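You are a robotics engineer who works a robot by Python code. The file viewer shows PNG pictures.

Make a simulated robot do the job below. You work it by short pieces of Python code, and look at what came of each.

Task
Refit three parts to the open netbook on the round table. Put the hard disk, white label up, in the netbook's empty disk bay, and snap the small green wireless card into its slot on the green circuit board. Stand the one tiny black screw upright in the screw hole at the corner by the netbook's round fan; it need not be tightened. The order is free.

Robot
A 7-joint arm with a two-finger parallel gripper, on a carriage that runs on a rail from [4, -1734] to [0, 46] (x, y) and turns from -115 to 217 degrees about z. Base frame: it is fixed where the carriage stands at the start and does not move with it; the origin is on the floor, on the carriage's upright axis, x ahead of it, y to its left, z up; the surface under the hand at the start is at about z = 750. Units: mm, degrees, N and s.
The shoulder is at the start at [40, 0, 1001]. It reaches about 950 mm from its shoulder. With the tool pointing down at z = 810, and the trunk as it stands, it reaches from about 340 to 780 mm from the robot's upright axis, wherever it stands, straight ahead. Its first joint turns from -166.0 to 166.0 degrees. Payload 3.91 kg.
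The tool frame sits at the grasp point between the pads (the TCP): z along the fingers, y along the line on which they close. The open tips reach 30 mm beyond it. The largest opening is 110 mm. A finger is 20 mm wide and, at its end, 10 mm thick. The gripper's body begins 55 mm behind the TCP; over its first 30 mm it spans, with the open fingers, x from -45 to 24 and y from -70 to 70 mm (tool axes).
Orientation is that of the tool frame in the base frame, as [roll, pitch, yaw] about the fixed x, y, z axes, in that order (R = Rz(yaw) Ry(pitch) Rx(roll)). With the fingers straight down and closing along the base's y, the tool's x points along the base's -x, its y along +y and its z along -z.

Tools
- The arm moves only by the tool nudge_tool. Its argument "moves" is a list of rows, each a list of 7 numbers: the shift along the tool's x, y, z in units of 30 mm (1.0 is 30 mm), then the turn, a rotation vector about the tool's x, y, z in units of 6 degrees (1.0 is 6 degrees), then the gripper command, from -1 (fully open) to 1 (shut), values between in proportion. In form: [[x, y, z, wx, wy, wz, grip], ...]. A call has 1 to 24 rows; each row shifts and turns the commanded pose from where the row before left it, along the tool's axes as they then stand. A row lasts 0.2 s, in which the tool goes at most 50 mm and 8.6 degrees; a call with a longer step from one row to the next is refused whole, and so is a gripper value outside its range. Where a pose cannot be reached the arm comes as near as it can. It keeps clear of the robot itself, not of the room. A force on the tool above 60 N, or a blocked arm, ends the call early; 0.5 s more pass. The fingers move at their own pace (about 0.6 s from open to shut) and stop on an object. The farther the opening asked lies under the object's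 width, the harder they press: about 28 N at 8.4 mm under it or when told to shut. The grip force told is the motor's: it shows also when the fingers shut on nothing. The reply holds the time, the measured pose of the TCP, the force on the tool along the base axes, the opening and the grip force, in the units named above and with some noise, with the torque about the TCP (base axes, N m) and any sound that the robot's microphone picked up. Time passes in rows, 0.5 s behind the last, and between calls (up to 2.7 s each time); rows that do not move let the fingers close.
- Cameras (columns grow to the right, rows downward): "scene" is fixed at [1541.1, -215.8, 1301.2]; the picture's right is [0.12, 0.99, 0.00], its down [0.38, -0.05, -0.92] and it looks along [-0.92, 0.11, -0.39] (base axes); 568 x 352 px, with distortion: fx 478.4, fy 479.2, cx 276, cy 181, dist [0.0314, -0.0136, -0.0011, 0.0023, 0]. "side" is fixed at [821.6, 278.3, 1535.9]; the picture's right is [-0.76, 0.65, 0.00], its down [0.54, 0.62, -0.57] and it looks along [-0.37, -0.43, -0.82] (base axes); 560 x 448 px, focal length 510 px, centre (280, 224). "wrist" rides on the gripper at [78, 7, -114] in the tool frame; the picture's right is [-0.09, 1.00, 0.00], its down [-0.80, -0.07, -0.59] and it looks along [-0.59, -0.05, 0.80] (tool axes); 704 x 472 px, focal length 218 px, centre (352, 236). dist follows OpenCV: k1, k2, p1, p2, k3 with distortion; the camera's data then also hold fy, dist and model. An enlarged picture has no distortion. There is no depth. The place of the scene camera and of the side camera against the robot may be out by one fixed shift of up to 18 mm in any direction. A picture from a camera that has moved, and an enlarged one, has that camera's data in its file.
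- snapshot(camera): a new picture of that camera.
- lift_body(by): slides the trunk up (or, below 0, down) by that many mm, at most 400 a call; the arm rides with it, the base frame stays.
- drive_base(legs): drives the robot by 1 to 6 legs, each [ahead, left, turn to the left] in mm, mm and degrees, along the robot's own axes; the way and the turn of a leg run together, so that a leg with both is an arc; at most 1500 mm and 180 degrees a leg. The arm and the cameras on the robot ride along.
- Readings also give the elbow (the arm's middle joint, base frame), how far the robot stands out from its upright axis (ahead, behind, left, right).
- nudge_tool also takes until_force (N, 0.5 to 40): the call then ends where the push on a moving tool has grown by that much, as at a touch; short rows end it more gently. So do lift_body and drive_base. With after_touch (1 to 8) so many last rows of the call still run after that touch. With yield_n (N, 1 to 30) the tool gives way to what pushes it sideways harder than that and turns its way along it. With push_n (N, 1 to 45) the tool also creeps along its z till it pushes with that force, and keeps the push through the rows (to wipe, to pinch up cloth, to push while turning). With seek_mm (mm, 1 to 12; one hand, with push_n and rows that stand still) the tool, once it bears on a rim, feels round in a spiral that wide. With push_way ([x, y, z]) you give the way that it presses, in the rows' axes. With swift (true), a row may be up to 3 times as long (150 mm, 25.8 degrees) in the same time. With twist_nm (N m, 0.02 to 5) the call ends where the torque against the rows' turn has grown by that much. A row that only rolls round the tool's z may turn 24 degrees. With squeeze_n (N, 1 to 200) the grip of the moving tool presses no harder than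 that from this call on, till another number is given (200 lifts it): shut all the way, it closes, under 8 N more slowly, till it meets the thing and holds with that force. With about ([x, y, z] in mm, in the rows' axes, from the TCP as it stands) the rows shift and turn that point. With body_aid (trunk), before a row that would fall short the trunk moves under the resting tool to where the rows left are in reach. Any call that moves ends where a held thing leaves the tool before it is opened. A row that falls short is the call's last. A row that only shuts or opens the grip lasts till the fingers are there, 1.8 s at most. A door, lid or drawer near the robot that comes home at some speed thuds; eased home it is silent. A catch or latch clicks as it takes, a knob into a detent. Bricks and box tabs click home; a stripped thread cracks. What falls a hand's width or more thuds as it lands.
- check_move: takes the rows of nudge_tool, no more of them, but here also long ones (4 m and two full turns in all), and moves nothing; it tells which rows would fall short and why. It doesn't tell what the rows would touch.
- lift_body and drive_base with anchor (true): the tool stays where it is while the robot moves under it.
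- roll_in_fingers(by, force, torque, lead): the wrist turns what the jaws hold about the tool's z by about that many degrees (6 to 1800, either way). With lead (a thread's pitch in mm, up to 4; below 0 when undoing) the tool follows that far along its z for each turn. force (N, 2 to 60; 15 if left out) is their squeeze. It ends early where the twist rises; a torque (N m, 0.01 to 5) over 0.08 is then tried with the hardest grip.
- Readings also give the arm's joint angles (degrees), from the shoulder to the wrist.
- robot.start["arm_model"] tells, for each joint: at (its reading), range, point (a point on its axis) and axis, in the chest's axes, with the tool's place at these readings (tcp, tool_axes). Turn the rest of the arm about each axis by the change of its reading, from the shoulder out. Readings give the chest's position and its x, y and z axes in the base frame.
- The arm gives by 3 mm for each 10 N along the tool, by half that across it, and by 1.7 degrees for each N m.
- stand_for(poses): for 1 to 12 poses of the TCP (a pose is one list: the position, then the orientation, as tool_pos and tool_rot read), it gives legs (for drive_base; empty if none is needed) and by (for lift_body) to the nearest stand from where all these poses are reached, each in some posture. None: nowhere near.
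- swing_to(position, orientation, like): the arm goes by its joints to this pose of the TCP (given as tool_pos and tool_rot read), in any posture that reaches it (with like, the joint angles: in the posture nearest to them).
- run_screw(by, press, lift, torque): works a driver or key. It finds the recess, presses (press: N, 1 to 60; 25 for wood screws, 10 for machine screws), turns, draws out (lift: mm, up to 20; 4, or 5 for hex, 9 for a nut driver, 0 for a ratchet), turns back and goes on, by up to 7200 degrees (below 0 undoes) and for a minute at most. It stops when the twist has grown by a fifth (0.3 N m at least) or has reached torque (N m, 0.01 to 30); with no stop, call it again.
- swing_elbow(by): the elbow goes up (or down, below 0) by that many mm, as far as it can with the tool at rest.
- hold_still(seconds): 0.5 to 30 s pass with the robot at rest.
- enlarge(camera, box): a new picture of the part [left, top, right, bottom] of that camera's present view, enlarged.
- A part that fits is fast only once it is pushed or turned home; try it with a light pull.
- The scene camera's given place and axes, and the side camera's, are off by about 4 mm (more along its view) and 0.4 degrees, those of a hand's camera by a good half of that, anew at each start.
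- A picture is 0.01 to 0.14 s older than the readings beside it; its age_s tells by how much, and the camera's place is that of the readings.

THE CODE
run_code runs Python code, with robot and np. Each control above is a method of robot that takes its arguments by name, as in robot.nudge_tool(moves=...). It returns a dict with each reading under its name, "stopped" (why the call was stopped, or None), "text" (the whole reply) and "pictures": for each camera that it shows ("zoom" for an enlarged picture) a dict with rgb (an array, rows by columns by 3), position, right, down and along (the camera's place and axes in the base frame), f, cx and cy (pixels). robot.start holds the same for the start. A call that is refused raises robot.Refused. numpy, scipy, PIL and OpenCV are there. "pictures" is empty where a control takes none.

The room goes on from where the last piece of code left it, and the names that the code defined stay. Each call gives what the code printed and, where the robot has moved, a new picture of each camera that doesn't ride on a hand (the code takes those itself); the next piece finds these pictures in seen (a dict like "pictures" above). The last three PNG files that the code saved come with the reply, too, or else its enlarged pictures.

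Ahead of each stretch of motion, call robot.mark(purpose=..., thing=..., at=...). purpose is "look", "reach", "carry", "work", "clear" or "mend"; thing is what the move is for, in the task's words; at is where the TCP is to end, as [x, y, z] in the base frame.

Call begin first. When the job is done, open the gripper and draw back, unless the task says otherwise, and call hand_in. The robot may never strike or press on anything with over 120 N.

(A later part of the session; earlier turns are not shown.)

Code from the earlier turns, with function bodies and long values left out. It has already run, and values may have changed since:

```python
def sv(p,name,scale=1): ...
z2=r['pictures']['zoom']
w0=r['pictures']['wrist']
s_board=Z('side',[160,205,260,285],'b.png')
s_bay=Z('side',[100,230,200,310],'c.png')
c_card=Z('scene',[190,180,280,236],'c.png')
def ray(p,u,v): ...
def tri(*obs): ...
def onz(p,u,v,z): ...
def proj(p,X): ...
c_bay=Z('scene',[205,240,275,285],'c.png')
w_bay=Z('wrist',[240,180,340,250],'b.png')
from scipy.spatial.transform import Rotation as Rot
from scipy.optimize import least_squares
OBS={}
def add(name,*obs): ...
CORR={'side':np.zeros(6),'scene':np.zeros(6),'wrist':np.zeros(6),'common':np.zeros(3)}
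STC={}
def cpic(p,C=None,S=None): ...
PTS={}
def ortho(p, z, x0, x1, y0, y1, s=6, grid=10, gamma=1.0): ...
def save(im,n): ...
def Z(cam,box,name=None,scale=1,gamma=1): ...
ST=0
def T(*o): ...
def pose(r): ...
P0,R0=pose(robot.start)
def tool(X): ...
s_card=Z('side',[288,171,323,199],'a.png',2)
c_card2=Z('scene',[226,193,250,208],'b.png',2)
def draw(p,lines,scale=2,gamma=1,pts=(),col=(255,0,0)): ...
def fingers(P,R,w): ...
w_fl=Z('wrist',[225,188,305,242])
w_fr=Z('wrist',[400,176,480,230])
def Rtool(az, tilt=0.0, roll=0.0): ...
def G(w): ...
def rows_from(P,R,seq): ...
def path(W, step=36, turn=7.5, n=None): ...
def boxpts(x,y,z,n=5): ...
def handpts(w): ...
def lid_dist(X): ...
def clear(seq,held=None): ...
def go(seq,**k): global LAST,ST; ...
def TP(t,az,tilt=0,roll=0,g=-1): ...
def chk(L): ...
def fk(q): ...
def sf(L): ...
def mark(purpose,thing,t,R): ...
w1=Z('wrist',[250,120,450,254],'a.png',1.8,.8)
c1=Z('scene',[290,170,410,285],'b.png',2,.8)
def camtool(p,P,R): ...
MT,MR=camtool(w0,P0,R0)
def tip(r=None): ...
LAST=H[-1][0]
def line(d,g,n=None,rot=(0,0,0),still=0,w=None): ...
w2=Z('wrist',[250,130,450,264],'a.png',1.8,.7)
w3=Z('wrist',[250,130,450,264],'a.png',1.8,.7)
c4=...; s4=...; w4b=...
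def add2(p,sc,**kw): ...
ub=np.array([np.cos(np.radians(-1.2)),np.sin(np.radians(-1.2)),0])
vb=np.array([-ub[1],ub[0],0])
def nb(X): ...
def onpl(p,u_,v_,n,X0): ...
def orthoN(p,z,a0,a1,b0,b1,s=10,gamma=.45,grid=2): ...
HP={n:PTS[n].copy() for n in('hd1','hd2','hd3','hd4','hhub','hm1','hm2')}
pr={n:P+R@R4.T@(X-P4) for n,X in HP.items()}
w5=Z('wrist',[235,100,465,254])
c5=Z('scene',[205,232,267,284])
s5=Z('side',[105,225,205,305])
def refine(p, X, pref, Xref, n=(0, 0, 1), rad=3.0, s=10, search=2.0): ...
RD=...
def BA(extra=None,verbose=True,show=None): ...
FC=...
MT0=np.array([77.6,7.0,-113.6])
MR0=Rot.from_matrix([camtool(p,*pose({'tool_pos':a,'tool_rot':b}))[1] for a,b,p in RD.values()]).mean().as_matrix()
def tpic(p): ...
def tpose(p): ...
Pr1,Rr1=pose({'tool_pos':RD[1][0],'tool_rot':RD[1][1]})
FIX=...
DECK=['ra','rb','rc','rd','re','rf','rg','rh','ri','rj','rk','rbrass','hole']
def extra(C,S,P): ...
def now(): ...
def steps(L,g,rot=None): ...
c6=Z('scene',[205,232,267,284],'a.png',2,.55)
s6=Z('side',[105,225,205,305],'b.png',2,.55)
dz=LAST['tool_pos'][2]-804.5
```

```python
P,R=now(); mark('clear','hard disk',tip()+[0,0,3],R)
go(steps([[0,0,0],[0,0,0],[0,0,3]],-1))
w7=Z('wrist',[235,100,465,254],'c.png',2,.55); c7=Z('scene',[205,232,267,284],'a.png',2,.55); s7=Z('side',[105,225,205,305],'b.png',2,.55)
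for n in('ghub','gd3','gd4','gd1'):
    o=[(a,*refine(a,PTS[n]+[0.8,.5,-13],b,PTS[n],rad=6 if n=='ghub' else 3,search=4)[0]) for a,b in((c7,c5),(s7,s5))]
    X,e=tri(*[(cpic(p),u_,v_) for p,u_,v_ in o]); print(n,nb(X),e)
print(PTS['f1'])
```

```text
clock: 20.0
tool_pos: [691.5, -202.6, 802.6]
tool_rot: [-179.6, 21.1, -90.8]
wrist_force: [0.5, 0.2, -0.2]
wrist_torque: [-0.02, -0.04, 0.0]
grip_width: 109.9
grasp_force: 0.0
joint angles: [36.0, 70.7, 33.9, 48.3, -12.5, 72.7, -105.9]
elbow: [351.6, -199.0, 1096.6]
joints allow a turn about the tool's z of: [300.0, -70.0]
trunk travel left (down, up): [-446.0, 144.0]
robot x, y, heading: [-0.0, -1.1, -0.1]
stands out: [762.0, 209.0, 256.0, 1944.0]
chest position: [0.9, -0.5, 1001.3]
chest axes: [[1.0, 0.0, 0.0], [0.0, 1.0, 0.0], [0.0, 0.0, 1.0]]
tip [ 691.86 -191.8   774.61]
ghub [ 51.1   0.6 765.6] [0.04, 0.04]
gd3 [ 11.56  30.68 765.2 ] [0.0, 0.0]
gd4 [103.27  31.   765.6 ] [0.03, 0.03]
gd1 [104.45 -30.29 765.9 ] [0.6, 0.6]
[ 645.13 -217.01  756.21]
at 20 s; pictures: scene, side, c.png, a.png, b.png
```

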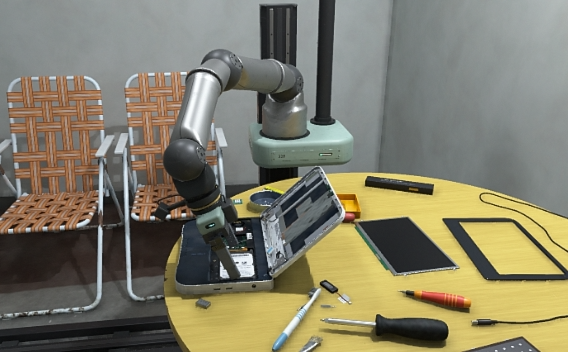

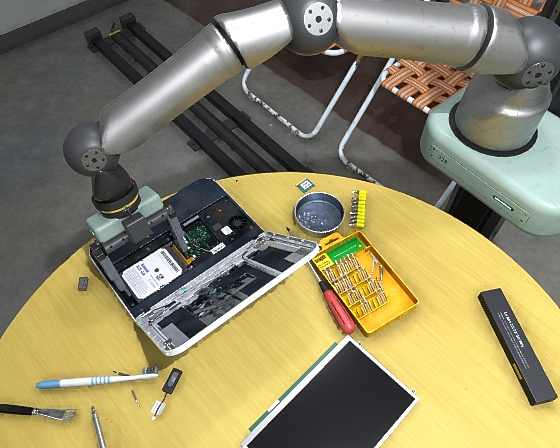

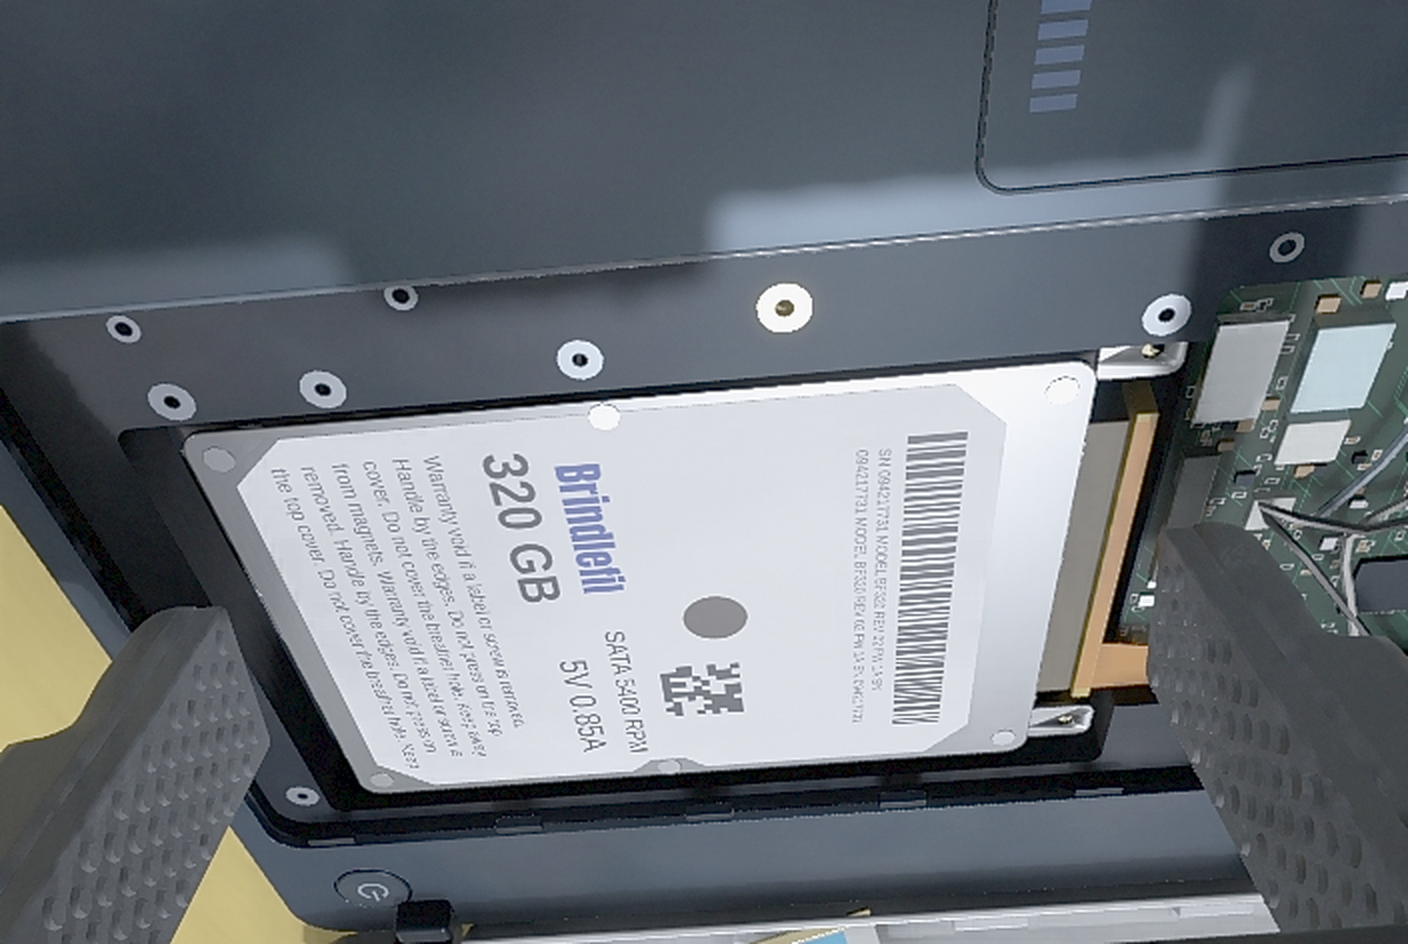

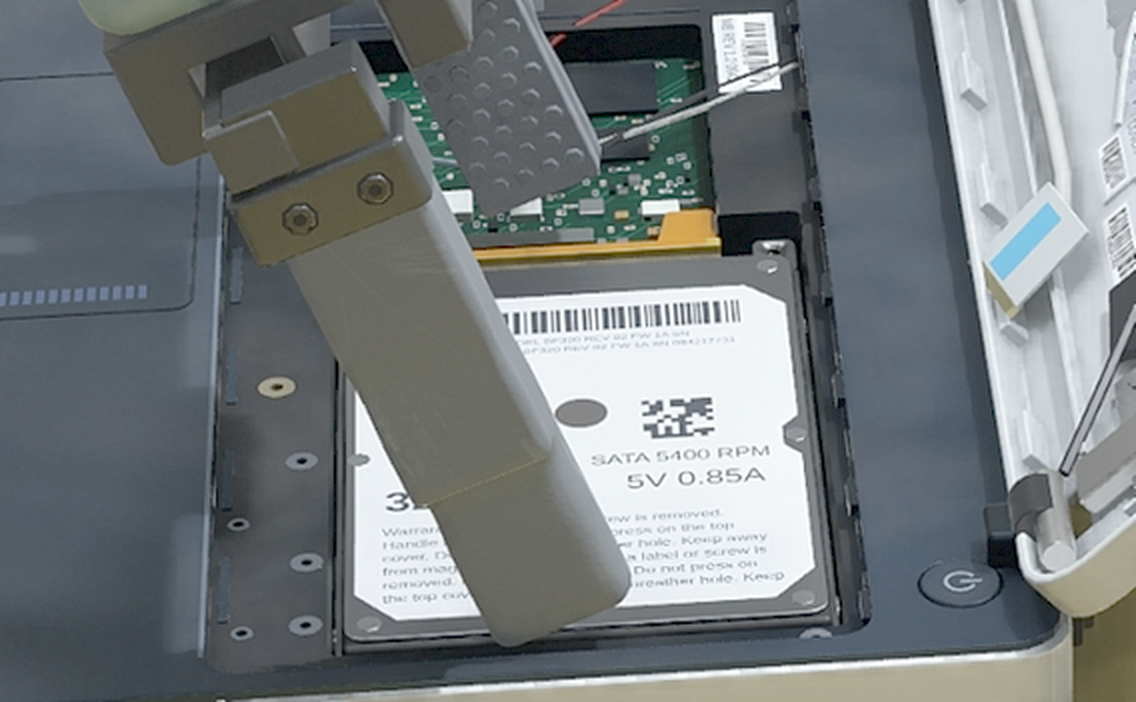

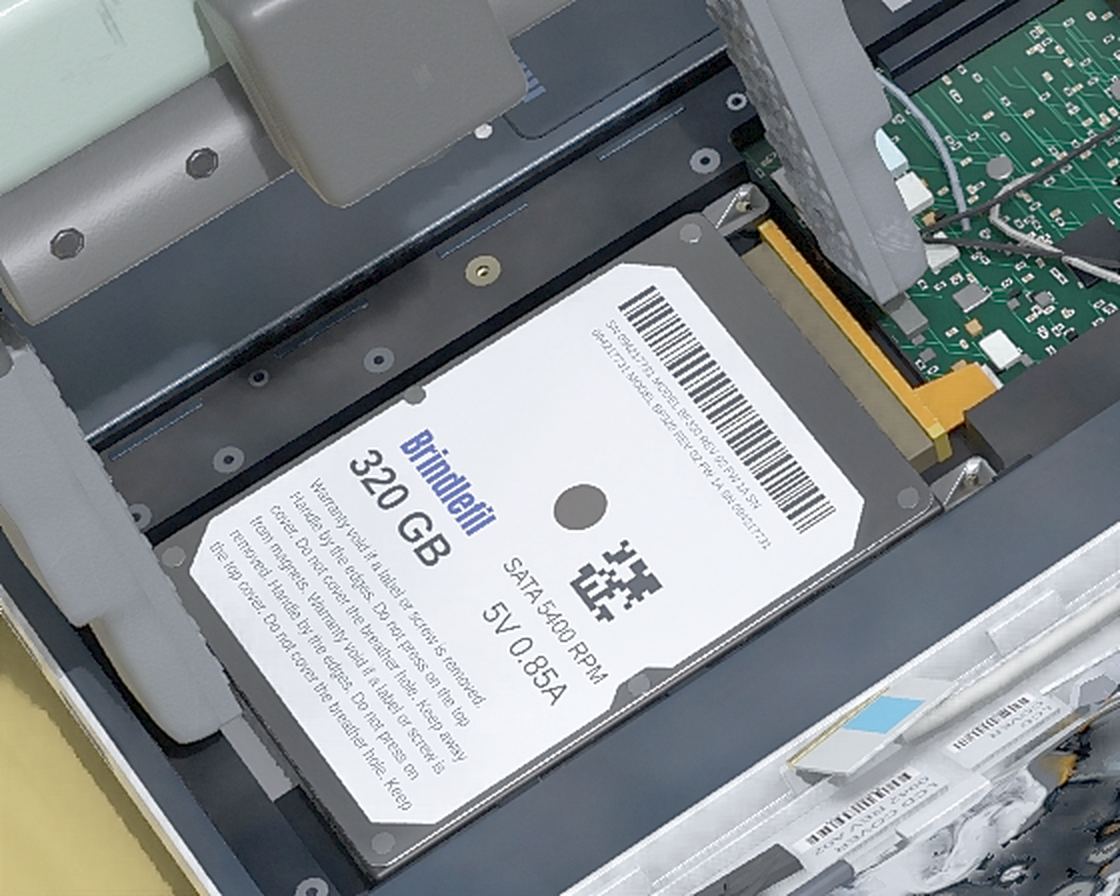

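```python
def ZP(cam,X,half,name=None,scale=2,gamma=.6):
    p=robot.snapshot(camera=cam)['pictures'][cam]; p['cam']=cam; p['st']=None
    u_,v_=proj(cpic(p),X); h,w=p['rgb'].shape[:2]
    return Z(cam,[max(0,u_-half),max(0,v_-half*h/w),min(w,u_+half),min(h,v_+half*h/w)],name,scale,gamma)
w8=ZP('wrist',[592,-212,762],45,'a.png',2,.5)
s8=Z('side',[160,205,260,285],'b.png',2,.5)
c8=Z('scene',[200,210,280,260],'c.png',2,.5)
for n in('hole','rf','rg','rh','ra','rb','so1','so2'):
    print(n,refine(s8,PTS[n],s_board,PTS[n],rad=3.5,s=20)[1:])
for n in('rbrass','ri','rj','rd'): print(n,refine(s7,PTS[n],s6,PTS[n],rad=3,s=20)[1:],refine(c7,PTS[n],c6,PTS[n],rad=3,s=20)[1:])
for n,a,b in [('card1',(516,710),(706,450)),('card2',(224,454),(393,467)),('card3',(582,207),(377,321)),('card4',(879,464),(686,303)),('sh1',(541,602),(651,406)),('sh2',(371,449),(465,416)),('sh3',(607,287),(454,320)),('sh4',(780,438),(638,310))]:
    OBS[n]=[o for o in OBS.get(n,[]) if o[0]['cam']=='wrist']+[(s_card,a[0]/2,a[1]/2),(c_card2,b[0]/2,b[1]/2)]
    print(n,T(*OBS[n][-2:]))
for n in('roofFL','roofFR','lipL','lipR','so1','so2','smd1','hole','screw'):print(n,PTS[n],nb(PTS[n]))
```

```text
hole (array([1.2, 0. , 0. ]), 0.81)
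rf (array([1.2, 0. , 0. ]), 0.99)
rg (array([1.2, 0. , 0. ]), 0.99)
rh (array([1.2 , 0.05, 0.  ]), 0.99)
ra (array([1.2, 0. , 0. ]), 0.97)
rb (array([1.2, 0. , 0. ]), 0.86)
so1 (array([1.2 , 0.05, 0.  ]), 0.88)
so2 (array([1.2, 0. , 0. ]), 0.88)
rbrass (array([ 1.15, -0.1 ,  0.  ]), 0.96) (array([ 1.1 , -0.05,  0.  ]), 0.97)
ri (array([ 1.2, -0.1,  0. ]), 0.73) (array([ 1.  , -0.05,  0.  ]), 0.97)
rj (array([ 1.1, -0.1,  0. ]), 0.87) (array([ 1.05, -0.05,  0.  ]), 0.94)
rd (array([ 0.9, -1.6,  0. ]), 0.24) (array([ 1.05, -0.05,  0.  ]), 0.96)
card1 (array([ 376.8, -159.8,  749.1]), [0.05, 0.05])
card2 (array([ 376.9, -186.3,  749.1]), [0.21, 0.21])
card3 (array([ 347.1, -186.6,  749.2]), [0.14, 0.14])
card4 (array([ 347.1, -159.8,  749.2]), [0.17, 0.17])
sh1 (array([ 371. , -164.1,  750.8]), [0.08, 0.08])
sh2 (array([ 370.7, -179.9,  750.6]), [0.19, 0.19])
sh3 (array([ 351.2, -180. ,  750.7]), [0.18, 0.18])
sh4 (array([ 351.3, -164.2,  750.8]), [0.09, 0.09])
roofFL [ 574.61 -224.9   763.71] [-62.51 -38.19 763.71]
roofFR [ 606.23 -225.82  763.65] [-30.87 -38.44 763.65]
lipL [ 574.58 -221.02  761.32] [-62.62 -34.31 761.32]
lipR [ 606.16 -221.92  761.19] [-31.02 -34.55 761.19]
so1 [ 578.92 -200.33  761.32] [-58.71 -13.54 761.32]
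so2 [ 602.77 -200.85  761.2 ] [-34.86 -13.55 761.2 ]
smd1 [ 586.59 -210.86  760.23] [-50.83 -23.9  760.23]
hole [ 510.26 -152.86  766.8 ] [-128.35   32.49  766.8 ]
screw [ 458.57 -266.33  752.85] [-177.65  -82.04  752.85]
at 20 s; pictures: a.png, b.png, c.png
```

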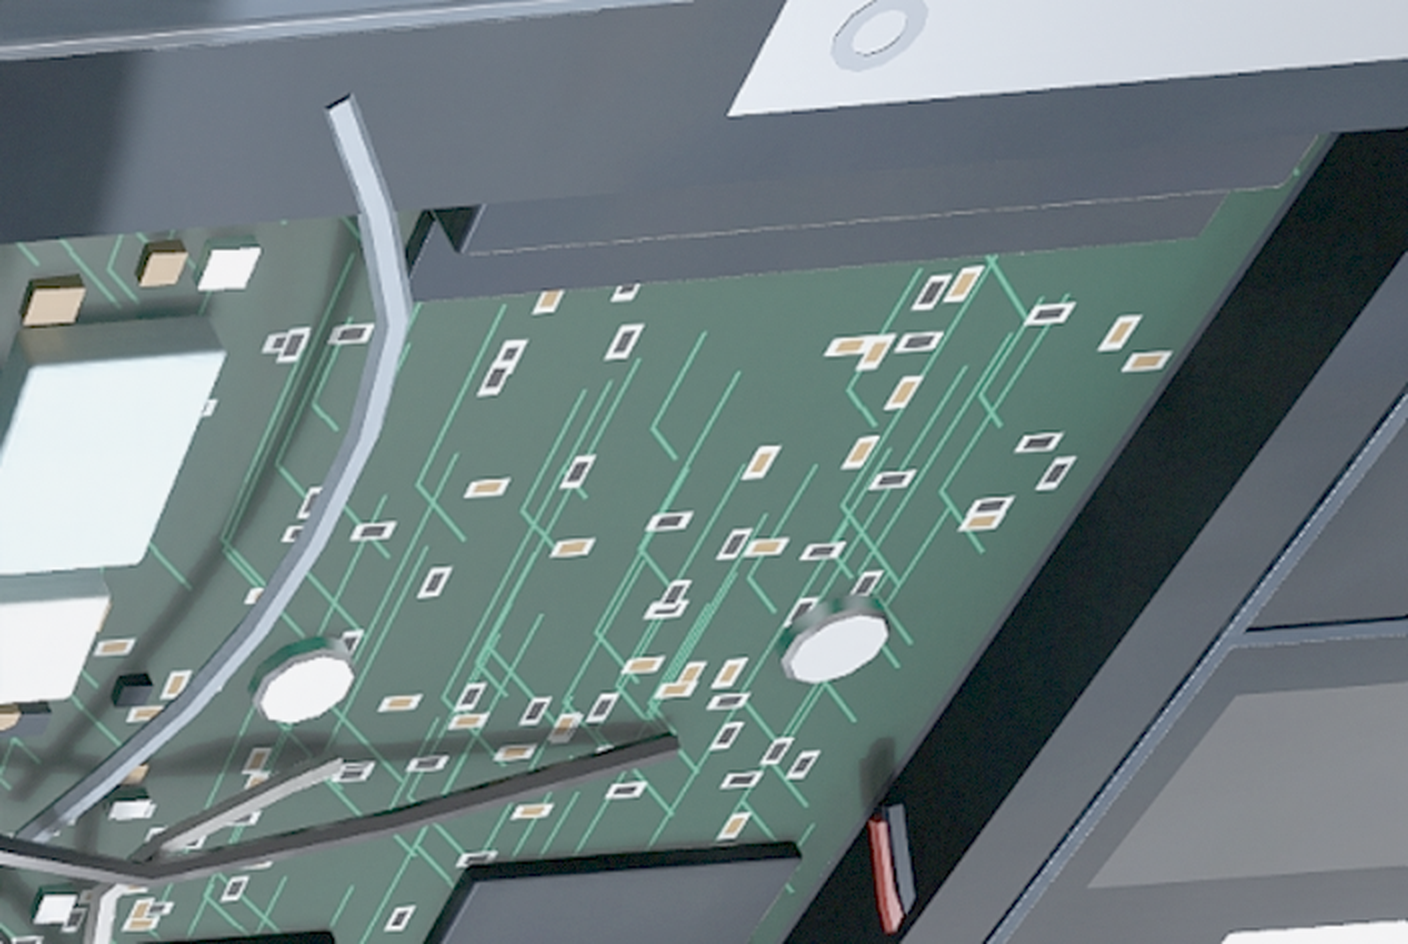

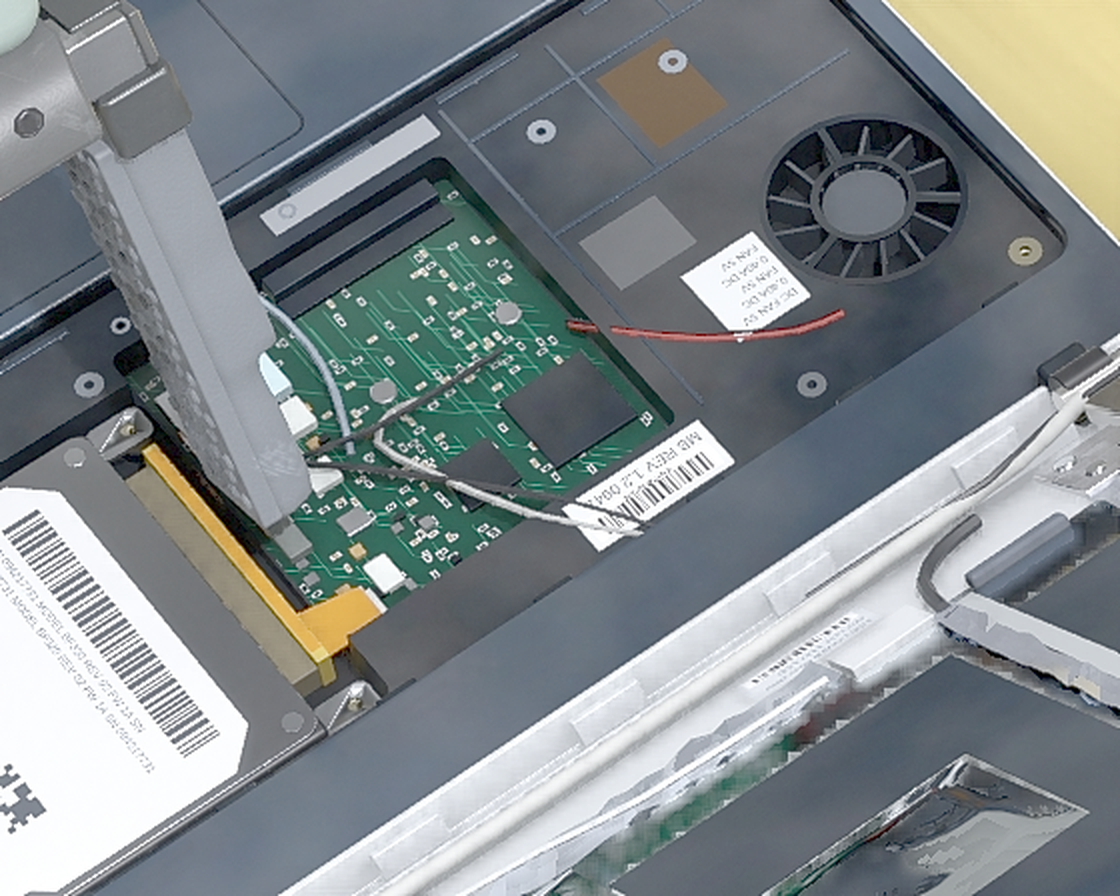

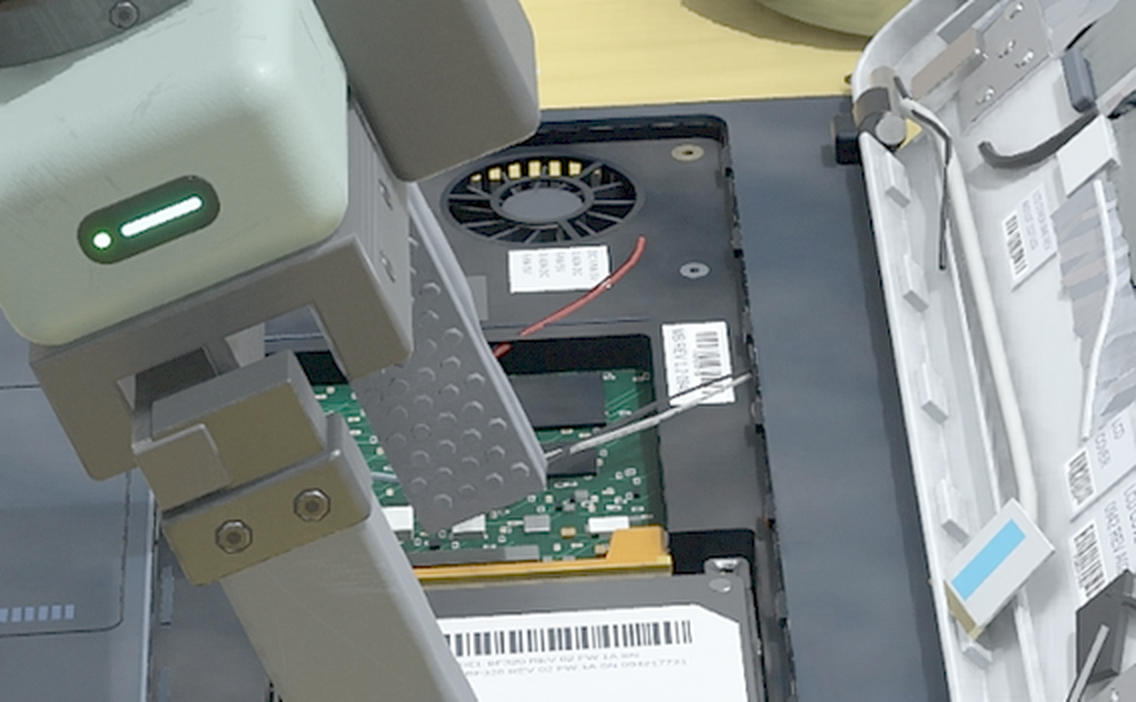

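```python
SH=np.array([1.18,-0.02,0])
print('dish',[onz(cpic(z2),a,b,775) for a,b in[(85,255),(362,270),(225,151),(225,378),(120,188),(170,160)]])
print([T((z2,225,151),(c_card,378,104))])
shc=np.mean([T(*OBS[n])[0] for n in('sh1','sh2','sh3','sh4')],0); print(shc)
t0=tip()
seq=path([[*t0,269.2,21.1,0.4,-1],[685,-196,803,266,20,0.3,G(100)],[540,-205,838,225,10,0,G(40)],[385,-180,812,184,1,0,G(24)],[shc[0],shc[1]-1,780,180.25,0,0,G(24)],[shc[0],shc[1],761,180.25,0,0,G(24)]],step=34)
print(len(seq),clear(seq)); print(Rot.from_matrix(Rtool(269.2,21.1,.4)).as_euler('xyz',degrees=True))
print(robot.check_move(moves=rows_from(*now(),seq))['text'])
```

```text
dish [array([ 430.84, -125.8 ,  775.  ]), array([366.37, -63.1 , 775.  ]), array([ 366.56, -127.91,  775.  ]), array([429.13, -60.97, 775.  ]), array([ 403.75, -138.97,  775.  ]), array([ 383.16, -136.98,  775.  ])]
[(array([ 356.3, -137.5,  758.7]), [0.76, 0.76])]
[ 361.05 -172.05  750.73]
16 [ 58.  67.  72.  77.  80.  82.  84.  84.  82.  82.  87.  97. 113. 128. 125. 119.]
[-179.6   21.1  -90.8]
every row is in reach
at 20 s; pictures: scene, side
```

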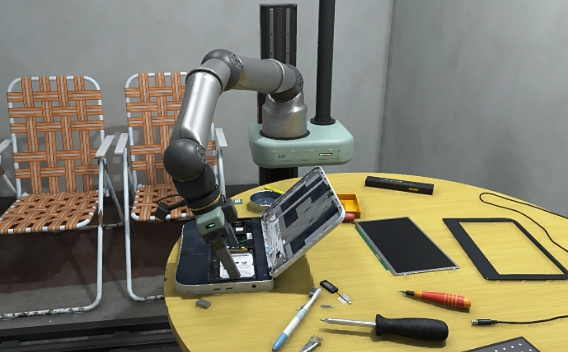

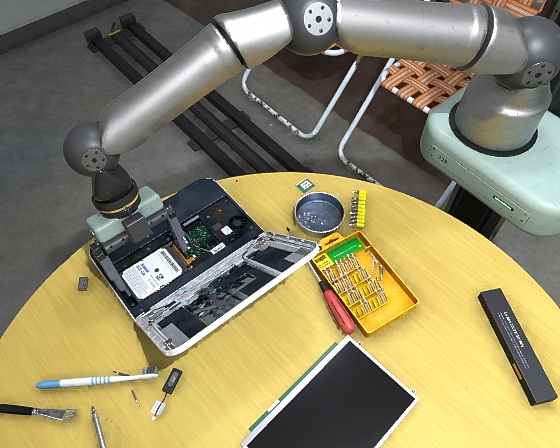

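```python
seq=path([[*t0,269.2,21.1,0.4,-1],[685,-196,803,266,20,0.3,G(100)],[540,-205,838,225,10,0,G(40)],[385,-182,812,184,1,0,G(21)],[shc[0],shc[1]-1,780,180.25,0,0,G(21)],[shc[0],shc[1],758,180.25,0,0,G(21)]],step=34)
mark('reach','wireless card',[shc[0],shc[1],749.3],Rtool(180))
go(seq+[seq[-1]])
w9=Z('wrist',[315,175,395,229],'a.png',2,.7); c9=ZP('scene',shc+[0,0,5],18,'b.png',2,.7); s9=ZP('side',shc,22,'c.png',2,.7)
```

```text
clock: 23.7
tool_pos: [360.8, -176.5, 789.2]
tool_rot: [-180.0, -0.2, -179.7]
wrist_force: [-0.7, 0.1, -0.1]
wrist_torque: [0.01, 0.01, -0.02]
grip_width: 20.9
grasp_force: 0.1
joint angles: [32.1, 27.7, 3.8, 132.7, -5.5, 19.9, -23.8]
elbow: [220.8, -107.4, 1317.6]
joints allow a turn about the tool's z of: [260.0, -210.0]
trunk travel left (down, up): [-446.0, 144.0]
robot x, y, heading: [-0.0, -1.1, -0.1]
stands out: [418.0, 209.0, 256.0, 1944.0]
chest position: [1.0, -0.5, 1001.3]
chest axes: [[1.0, 0.0, 0.0], [0.0, 1.0, 0.0], [0.0, 0.0, 1.0]]
tip [ 360.7 -176.5  759.2]
at 24 s; pictures: scene, side, a.png, b.png, c.png
```

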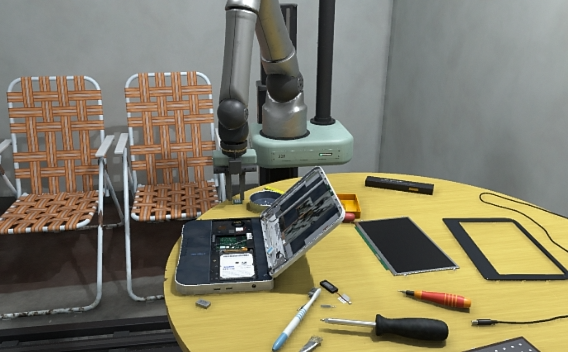

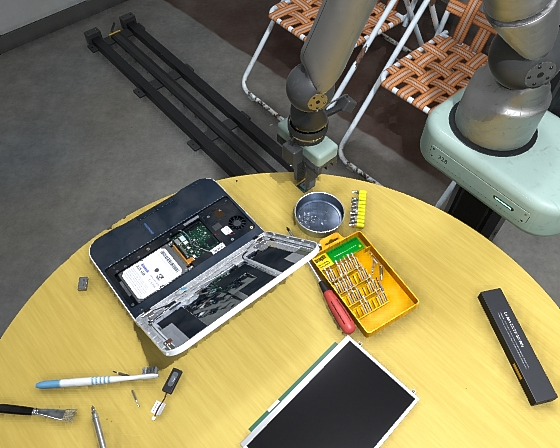

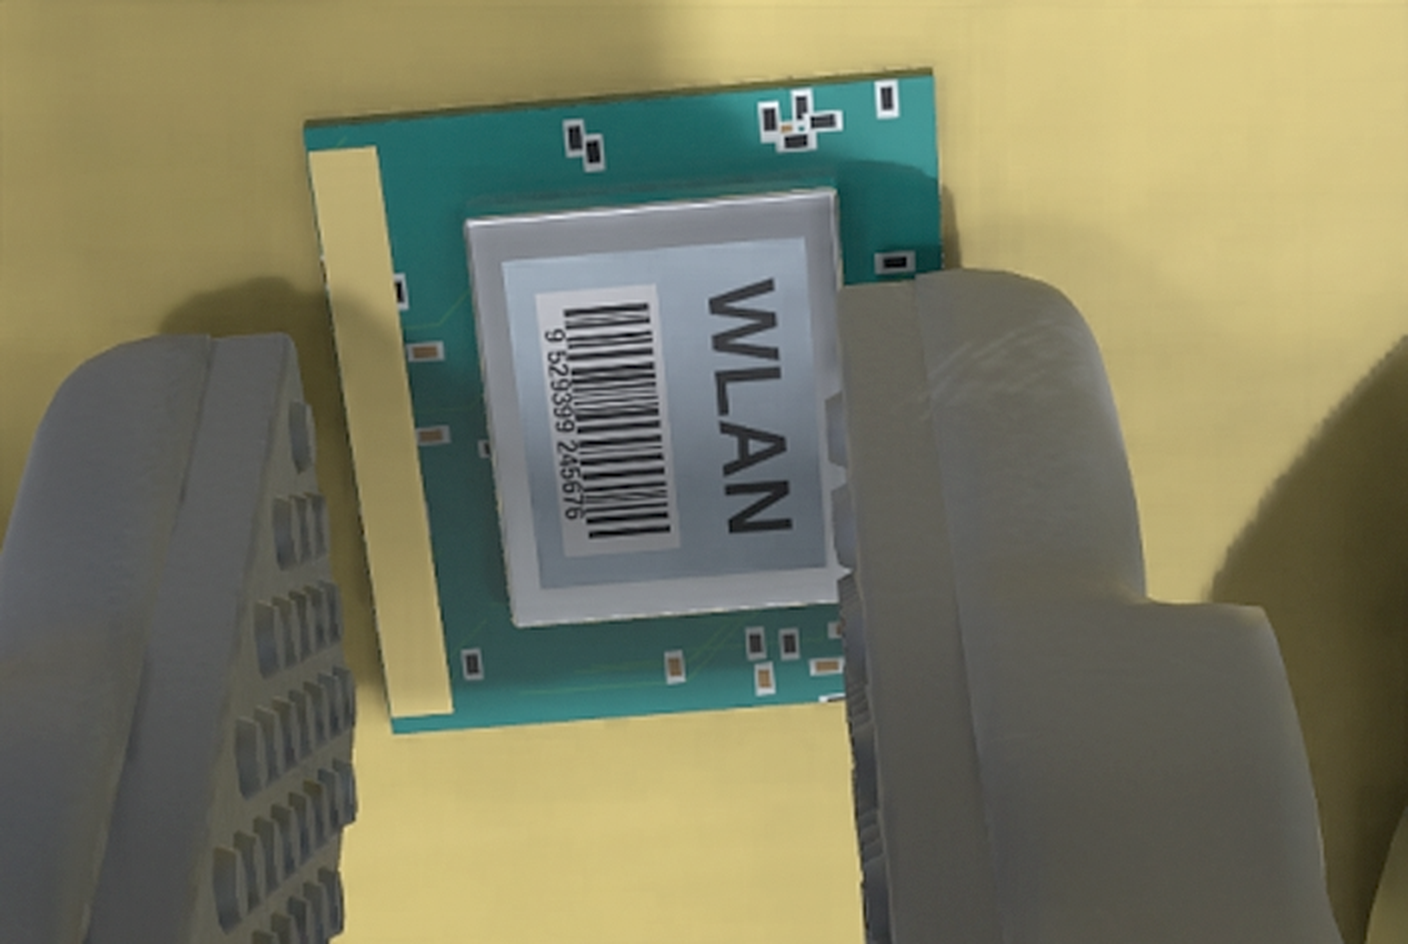

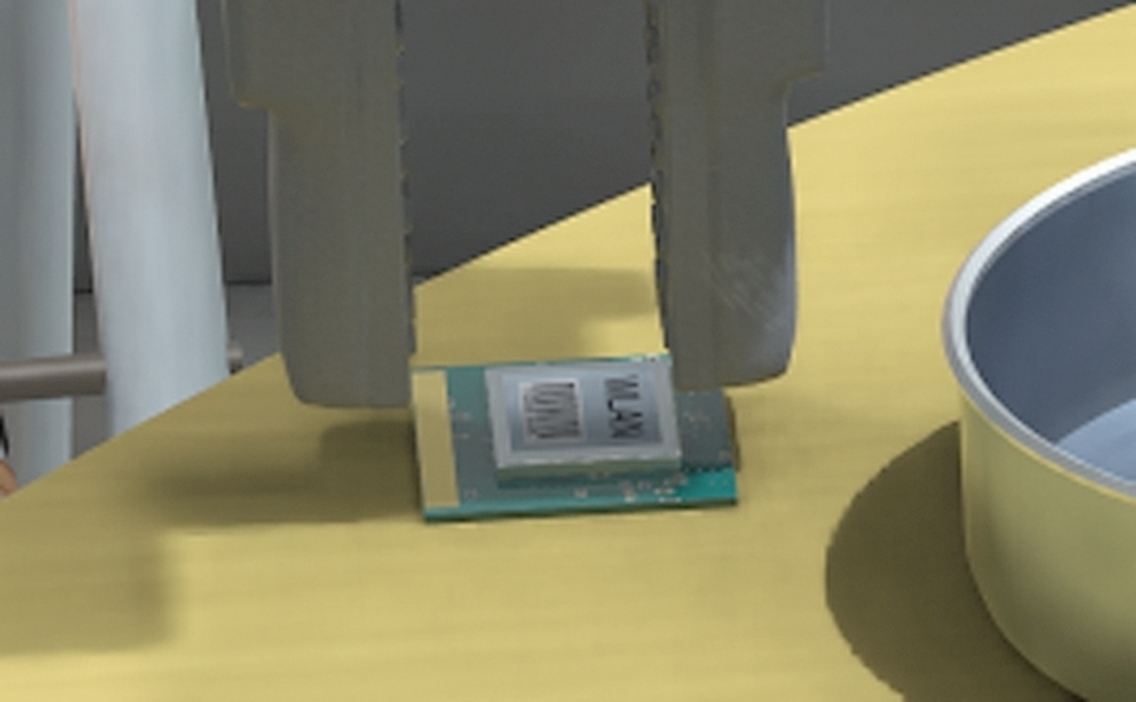

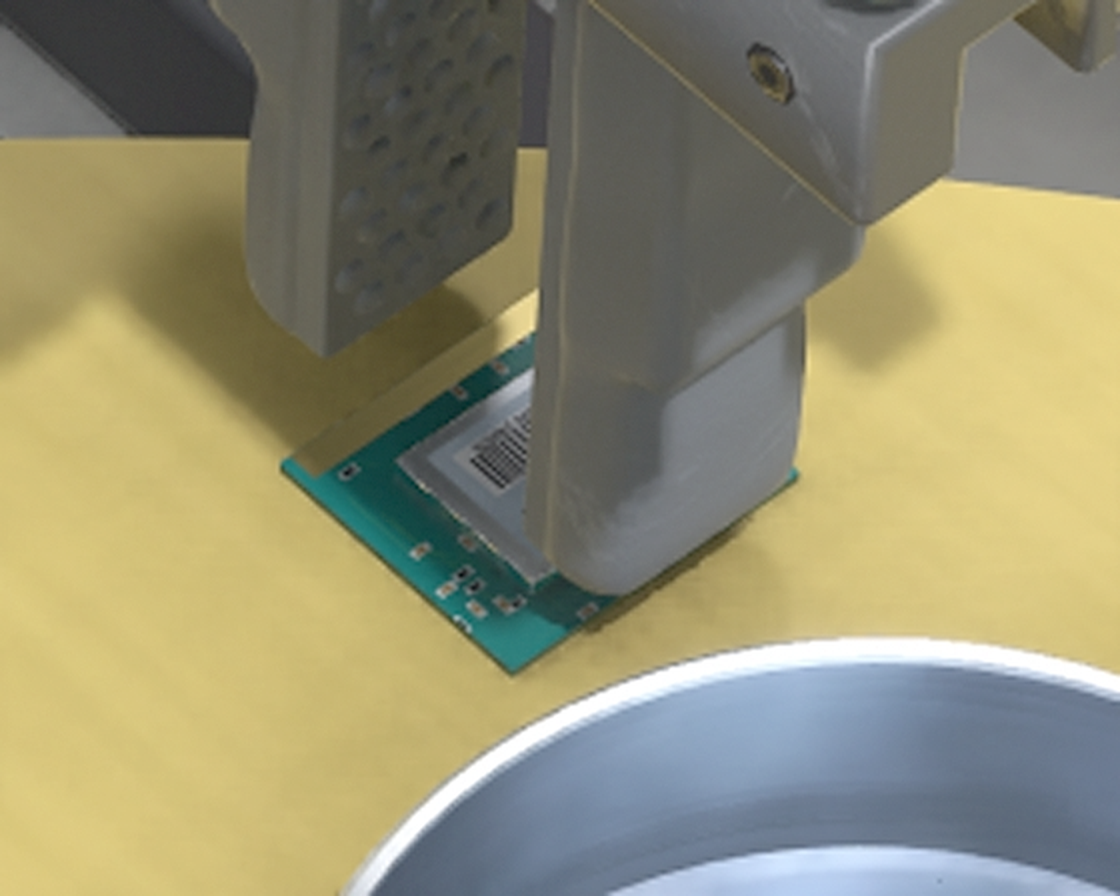

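```python
FIX+= [(tpic(w9),np.array((9.5,-10.45,30.)),290/2,335/2,2.),(tpic(w9),np.array((9.5,10.45,30.)),839/2,287/2,2.)]
add2(w9,2,card3=(304,128),card4=(933,75),card2=(392,734),sh3=(466,221),sh4=(836,189),sh2=(513,627))
add('tipA',(c9,408/2,407/2),(s9,329/2,356/2))
BA(extra,show=['card1','card2','card3','card4','sh1','sh2','sh3','sh4','tipA','hole','boss1'])
print(np.round(extra(CORR,STC,PTS),1))
def tpose_c(p):
    q=cpic(p); t=cpic(tpic(p)); A=np.array([q['right'],q['down'],q['along']]).T; B=np.array([t['right'],t['down'],t['along']]).T
    R=Rot.from_matrix(A@B.T).as_matrix(); return q['position']-R@t['position'],R
P,R=tpose_c(w9); print(P+30*R[:,2],Rot.from_matrix(R).as_euler('xyz',degrees=True))
for n in['card1','card2','card3','card4','sh1','sh2','sh3','sh4','tipA']: print(n,R.T@(PTS[n]-P))
```

```text
big he1 side None [-1.52  1.85]
cost 99.81882336096578 {'side': array([-2.8 , -0.48,  6.38,  0.21,  0.1 , -0.29]), 'scene': array([ 2.75, -0.94, 10.66,  0.1 , -0.09,  0.23]), 'wrist': array([2.68, 0.92, 0.6 , 0.21, 0.02, 0.  ]), 'common': array([-7.02,  1.75, -7.88])}
{0: array([-0.07,  0.33, -0.36, -0.04,  0.05, -0.1 ]), 1: array([ 0.41,  0.27,  0.65, -0.01,  0.06, -0.01]), 2: array([ 0.01,  1.18,  0.93, -0.02, -0.01, -0.01]), 5: array([-0.56, -0.41,  0.89, -0.05, -0.02,  0.11]), 6: array([-1.18, -0.95, -0.72, -0.  ,  0.15,  0.02]), 9: array([ 0.27, -0.38,  0.33, -0.02,  0.05,  0.15])}
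card1 [ 376.4  -159.47  748.81]
card2 [ 376.59 -186.02  748.85]
card3 [ 346.71 -186.17  748.91]
card4 [ 346.6  -159.46  748.84]
sh1 [ 370.58 -163.79  750.49]
sh2 [ 370.46 -179.6   750.43]
sh3 [ 350.78 -179.62  750.43]
sh4 [ 350.69 -163.87  750.36]
tipA [ 370.94 -186.94  756.46]
hole [ 510.09 -152.62  766.68]
boss1 [ 636.9  -220.23  761.13]
[ 0.7  0.2 -0.2 -0.9 -0.6  0.2 -0.1 -0.3  0.7 -1.5 -0.2 -0.8 -0.4 -1.1  0.2 -1.1  0.3 -0.5  4.7 -0.4 -5.5  1.2  0.1  0.1  0.1 -0.   0.7  0.1 -0.1
  0.  -0.2 -0.2 -0.2 -0.3 -0.3]
[ 361.18 -175.4   758.27] [ 179.91   -0.33 -179.66]
card1 [-15.38  15.82  39.4 ]
card2 [-15.4  -10.72  39.31]
card3 [ 14.47 -10.7   39.43]
card4 [14.43 16.01 39.54]
sh1 [-9.52 11.54 37.75]
sh2 [-9.31 -4.26 37.78]
sh3 [10.38 -4.17 37.9 ]
sh4 [10.37 11.58 37.99]
tipA [ -9.71 -11.6   31.73]
at 24 s; pictures: none, as the robot has not moved
```

```python
def refix(i,X): p,_,a,b,sg=FIX[i]; FIX[i]=(p,np.array(X,float),a,b,sg)
for i,(p,v_,uv) in enumerate(FC): refix(i,(v_[0],np.sign(v_[1])*55.8,30))
refix(9,(9.5,-11.3,30)); refix(10,(9.5,11.3,30))
refix(4,P0+R0@np.array((-9.5,-55.8,30))); refix(5,P0+R0@np.array((-9.5,-55.8,30)))
refix(7,Pr1+Rr1@np.array((9.7,-55.8,30))); refix(8,Pr1+Rr1@np.array((-9.7,-55.8,30)))
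BA(extra,show=['card1','card2','card3','card4','sh1','sh2','sh3','sh4','tipA','hole','boss1','screw'])
print(np.round(extra(CORR,STC,PTS),1))
P,R=tpose_c(w9); print(P+30*R[:,2],Rot.from_matrix(R).as_euler('xyz',degrees=True))
for n in['card1','card2','card3','card4','sh1','sh2','sh3','sh4','tipA']: print(n,R.T@(PTS[n]-P))
```

```text
big he1 side None [-1.5   1.82]
cost 82.93879661569511 {'side': array([-2.02, -0.61,  4.14,  0.21,  0.11, -0.27]), 'scene': array([ 2.16, -0.49,  7.69,  0.11, -0.06,  0.25]), 'wrist': array([ 2.74,  1.36, -1.51,  0.24,  0.  ,  0.  ]), 'common': array([-6.25,  1.56, -5.97])}
{0: array([ 0.07,  0.41, -0.03, -0.04,  0.01, -0.11]), 1: array([ 0.38, -0.3 ,  0.47, -0.03,  0.05, -0.01]), 2: array([-0.02,  0.57,  0.66, -0.04, -0.02, -0.01]), 5: array([-0.24,  0.03,  0.69, -0.03, -0.02,  0.08]), 6: array([-0.83, -0.49, -0.97,  0.  ,  0.15,  0.  ]), 9: array([ 0.02, -0.71, -0.09, -0.04,  0.09,  0.14])}
card1 [ 375.5  -159.76  749.55]
card2 [ 375.68 -186.41  749.6 ]
card3 [ 345.68 -186.55  749.65]
card4 [ 345.57 -159.73  749.58]
sh1 [ 369.65 -164.09  751.23]
sh2 [ 369.53 -179.96  751.19]
sh3 [ 349.76 -179.98  751.18]
sh4 [ 349.69 -164.15  751.11]
tipA [ 370.   -187.33  757.23]
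hole [ 509.68 -152.97  767.45]
boss1 [ 636.97 -220.91  761.87]
screw [ 457.62 -266.76  753.49]
[ 0.5  0.5 -0.7 -1.7 -0.1  0.5  0.5 -1.3  0.3 -0.7 -0.5  0.  -0.6 -0.2 -0.2 -0.9 -0.  -0.3  0.6  0.3 -1.1  1.1  0.1  0.1  0.1 -0.   0.7  0.1 -0.1
  0.  -0.2 -0.2 -0.2 -0.3 -0.3]
[ 360.81 -175.8   757.8 ] [ 179.93   -0.38 -179.68]
card1 [-14.83  15.94  38.17]
card2 [-14.86 -10.71  38.09]
card3 [ 15.13 -10.68  38.24]
card4 [15.09 16.14 38.33]
sh1 [-8.95 11.65 36.52]
sh2 [-8.74 -4.22 36.55]
sh3 [11.03 -4.13 36.69]
sh4 [11.01 11.7  36.77]
tipA [ -9.13 -11.59  30.49]
at 24 s; pictures: none, as the robot has not moved
```

```python
def trows(L,**k):
    # rows in tool axes: (dx,dy,dz mm, rx,ry,rz deg about the tips, grip)
    global LAST,ST
    rows=[]
    for r in L:
        Q=Rot.from_rotvec(r[3:6],degrees=True).as_matrix(); e=np.array([0,0,30.])
        rows.append([*((np.array(r[:3],float)+e-Q@e)/30),*(np.array(r[3:6],float)/6),r[6]])
    LAST=robot.nudge_tool(moves=[[float(x) for x in r] for r in rows],**k); ST+=1
    print('\n'.join(l for l in LAST['text'].split('\n') if not l.startswith(('elbow','joint','trunk','robot x','stands','chest')))); print('tip',tip()); return LAST
g=G(21)
trows([(0.7,2.8,2,.15,-.28,0,g),(.3,.95,2,0,0,0,g),(0,0,1.5,0,0,0,g)]+[(0,0,.7,0,0,0,g)]*7,until_force=2.5)
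w10=Z('wrist',[315,175,395,229],'a.png',2,.7); c10=ZP('scene',shc+[0,0,5],18,'b.png',2,.7)
```

```text
clock: 25.9
tool_pos: [358.9, -170.2, 780.9]
tool_rot: [-179.5, 0.2, -179.8]
wrist_force: [1.3, -0.2, -0.3]
wrist_torque: [0.01, 0.01, -0.04]
grip_width: 20.9
grasp_force: 0.1
stopped in row 8: the force on the tool changed by as much as was asked; the commanded pose now lies on the row's line, as far along as the tool got
tip [ 359.01 -170.46  750.9 ]
at 26 s; pictures: scene, side, a.png, b.png
```

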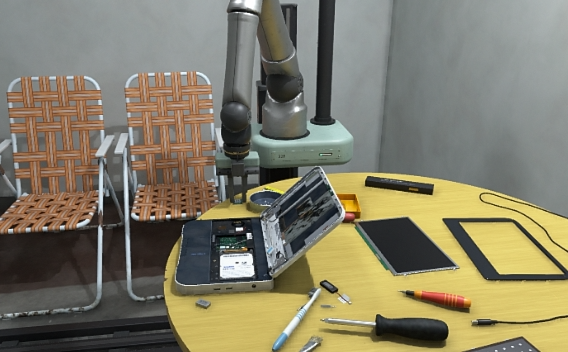

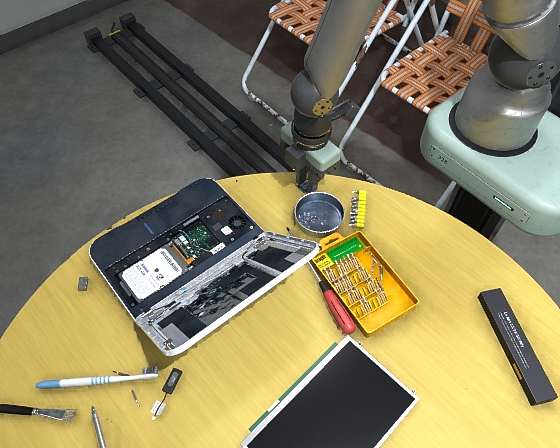

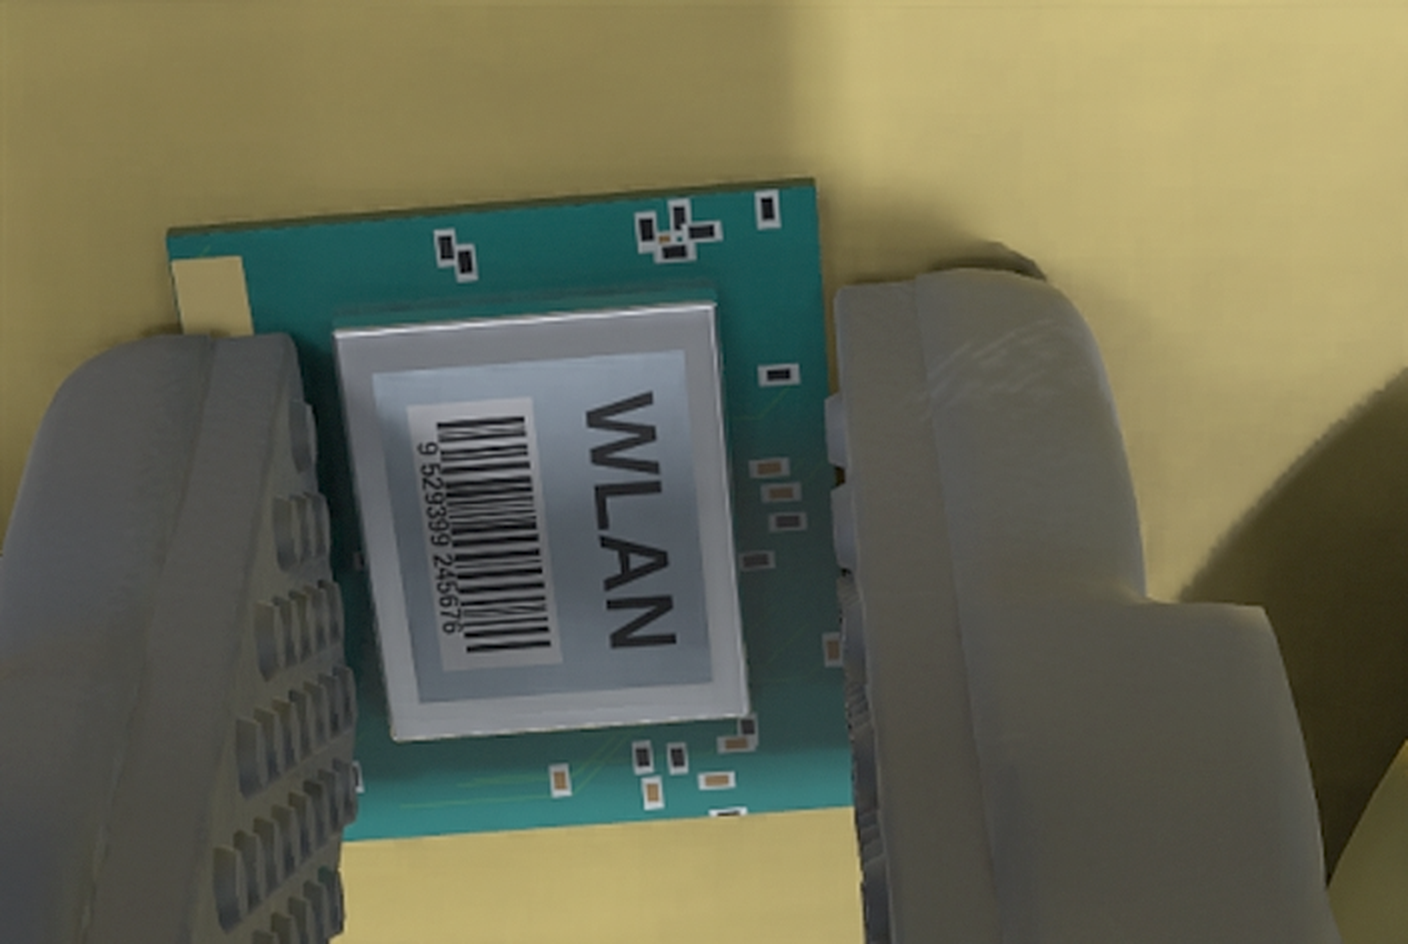

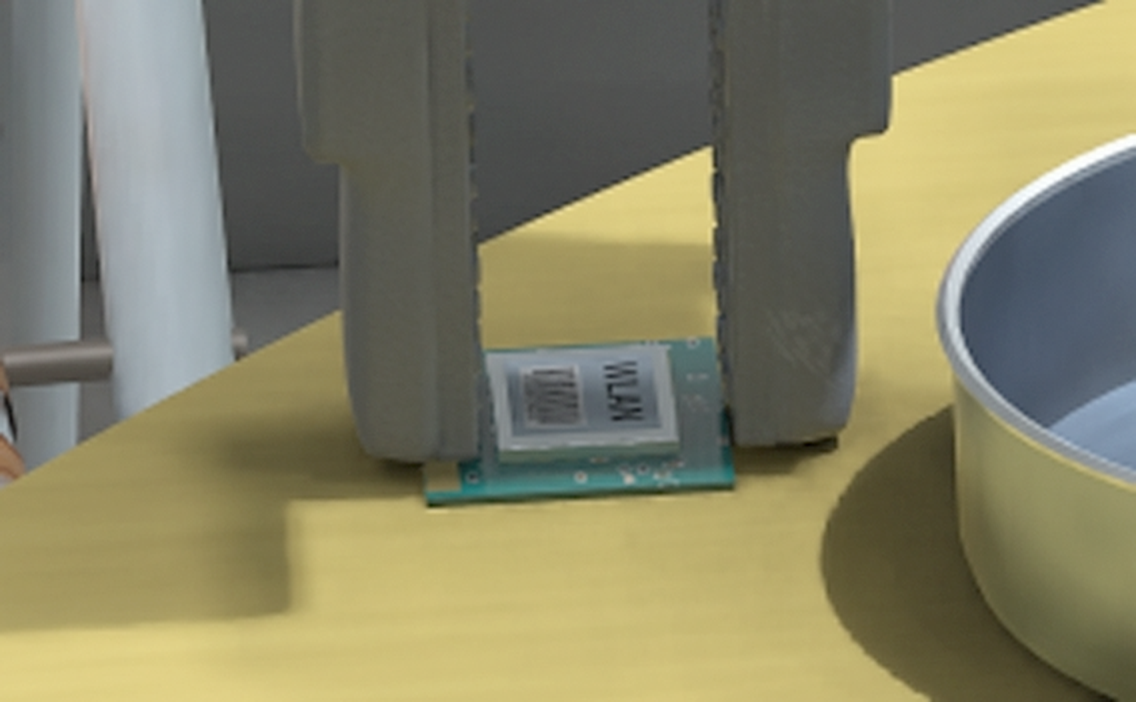

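```python
def pnp(p,obs,pts=None,R0_=None,t0_=None,rs=.3):
    # pose (R,t) that takes base-frame points into the tool frame
    q=cpic(tpic(p)); pts=pts or PTS; X=np.array([pts[n] for n in obs]); uv=np.array(list(obs.values()))/2
    P,R=now(); Ri=R.T if R0_ is None else R0_; c=X.mean(0); ti=Ri@(c-P) if t0_ is None else t0_
    def f(x):
        Y=(X-c)@(Rot.from_rotvec(x[3:],degrees=True).as_matrix()@Ri).T+x[:3]
        return np.r_[(proj(q,Y).T-uv).ravel()/.6,x[3:]/rs]
    r=least_squares(f,np.r_[ti,0,0,0]); Q=Rot.from_rotvec(r.x[3:],degrees=True).as_matrix()@Ri
    print('res',np.abs(r.fun[:-3]).max().round(1),'rot',r.x[3:]); return Q,r.x[:3]-Q@c
Q,t=pnp(w10,dict(card3=(166,235),card4=(816,185),sh3=(334,333),sh4=(716,302),sh2=(393,742),sh1=(750,716)))
for n in['card1','card2','card3','card4','sh1','sh2','sh3','sh4']: print(n,Q@PTS[n]+t)
s10=ZP('side',shc,22,'c.png',2,.7)
print(onpl(c10,475/2,457/2,np.array([1.,0,0]),np.array([369,0,0])),onpl(c10,733/2,444/2,np.array([1.,0,0]),np.array([369,0,0])))
```

```text
res 1.9 rot [ 0.12 -0.05  0.13]
card1 [-15.97  10.64  30.79]
card2 [-15.99 -16.01  30.92]
card3 [ 14.   -15.97  30.79]
card4 [13.96 10.85 30.68]
sh1 [-10.1    6.33  29.12]
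sh2 [-9.89 -9.53 29.27]
sh3 [ 9.88 -9.44 29.23]
sh4 [ 9.86  6.39 29.19]
[ 369.   -181.85  750.09] [ 369.   -159.39  749.94]
at 26 s; pictures: c.png
```

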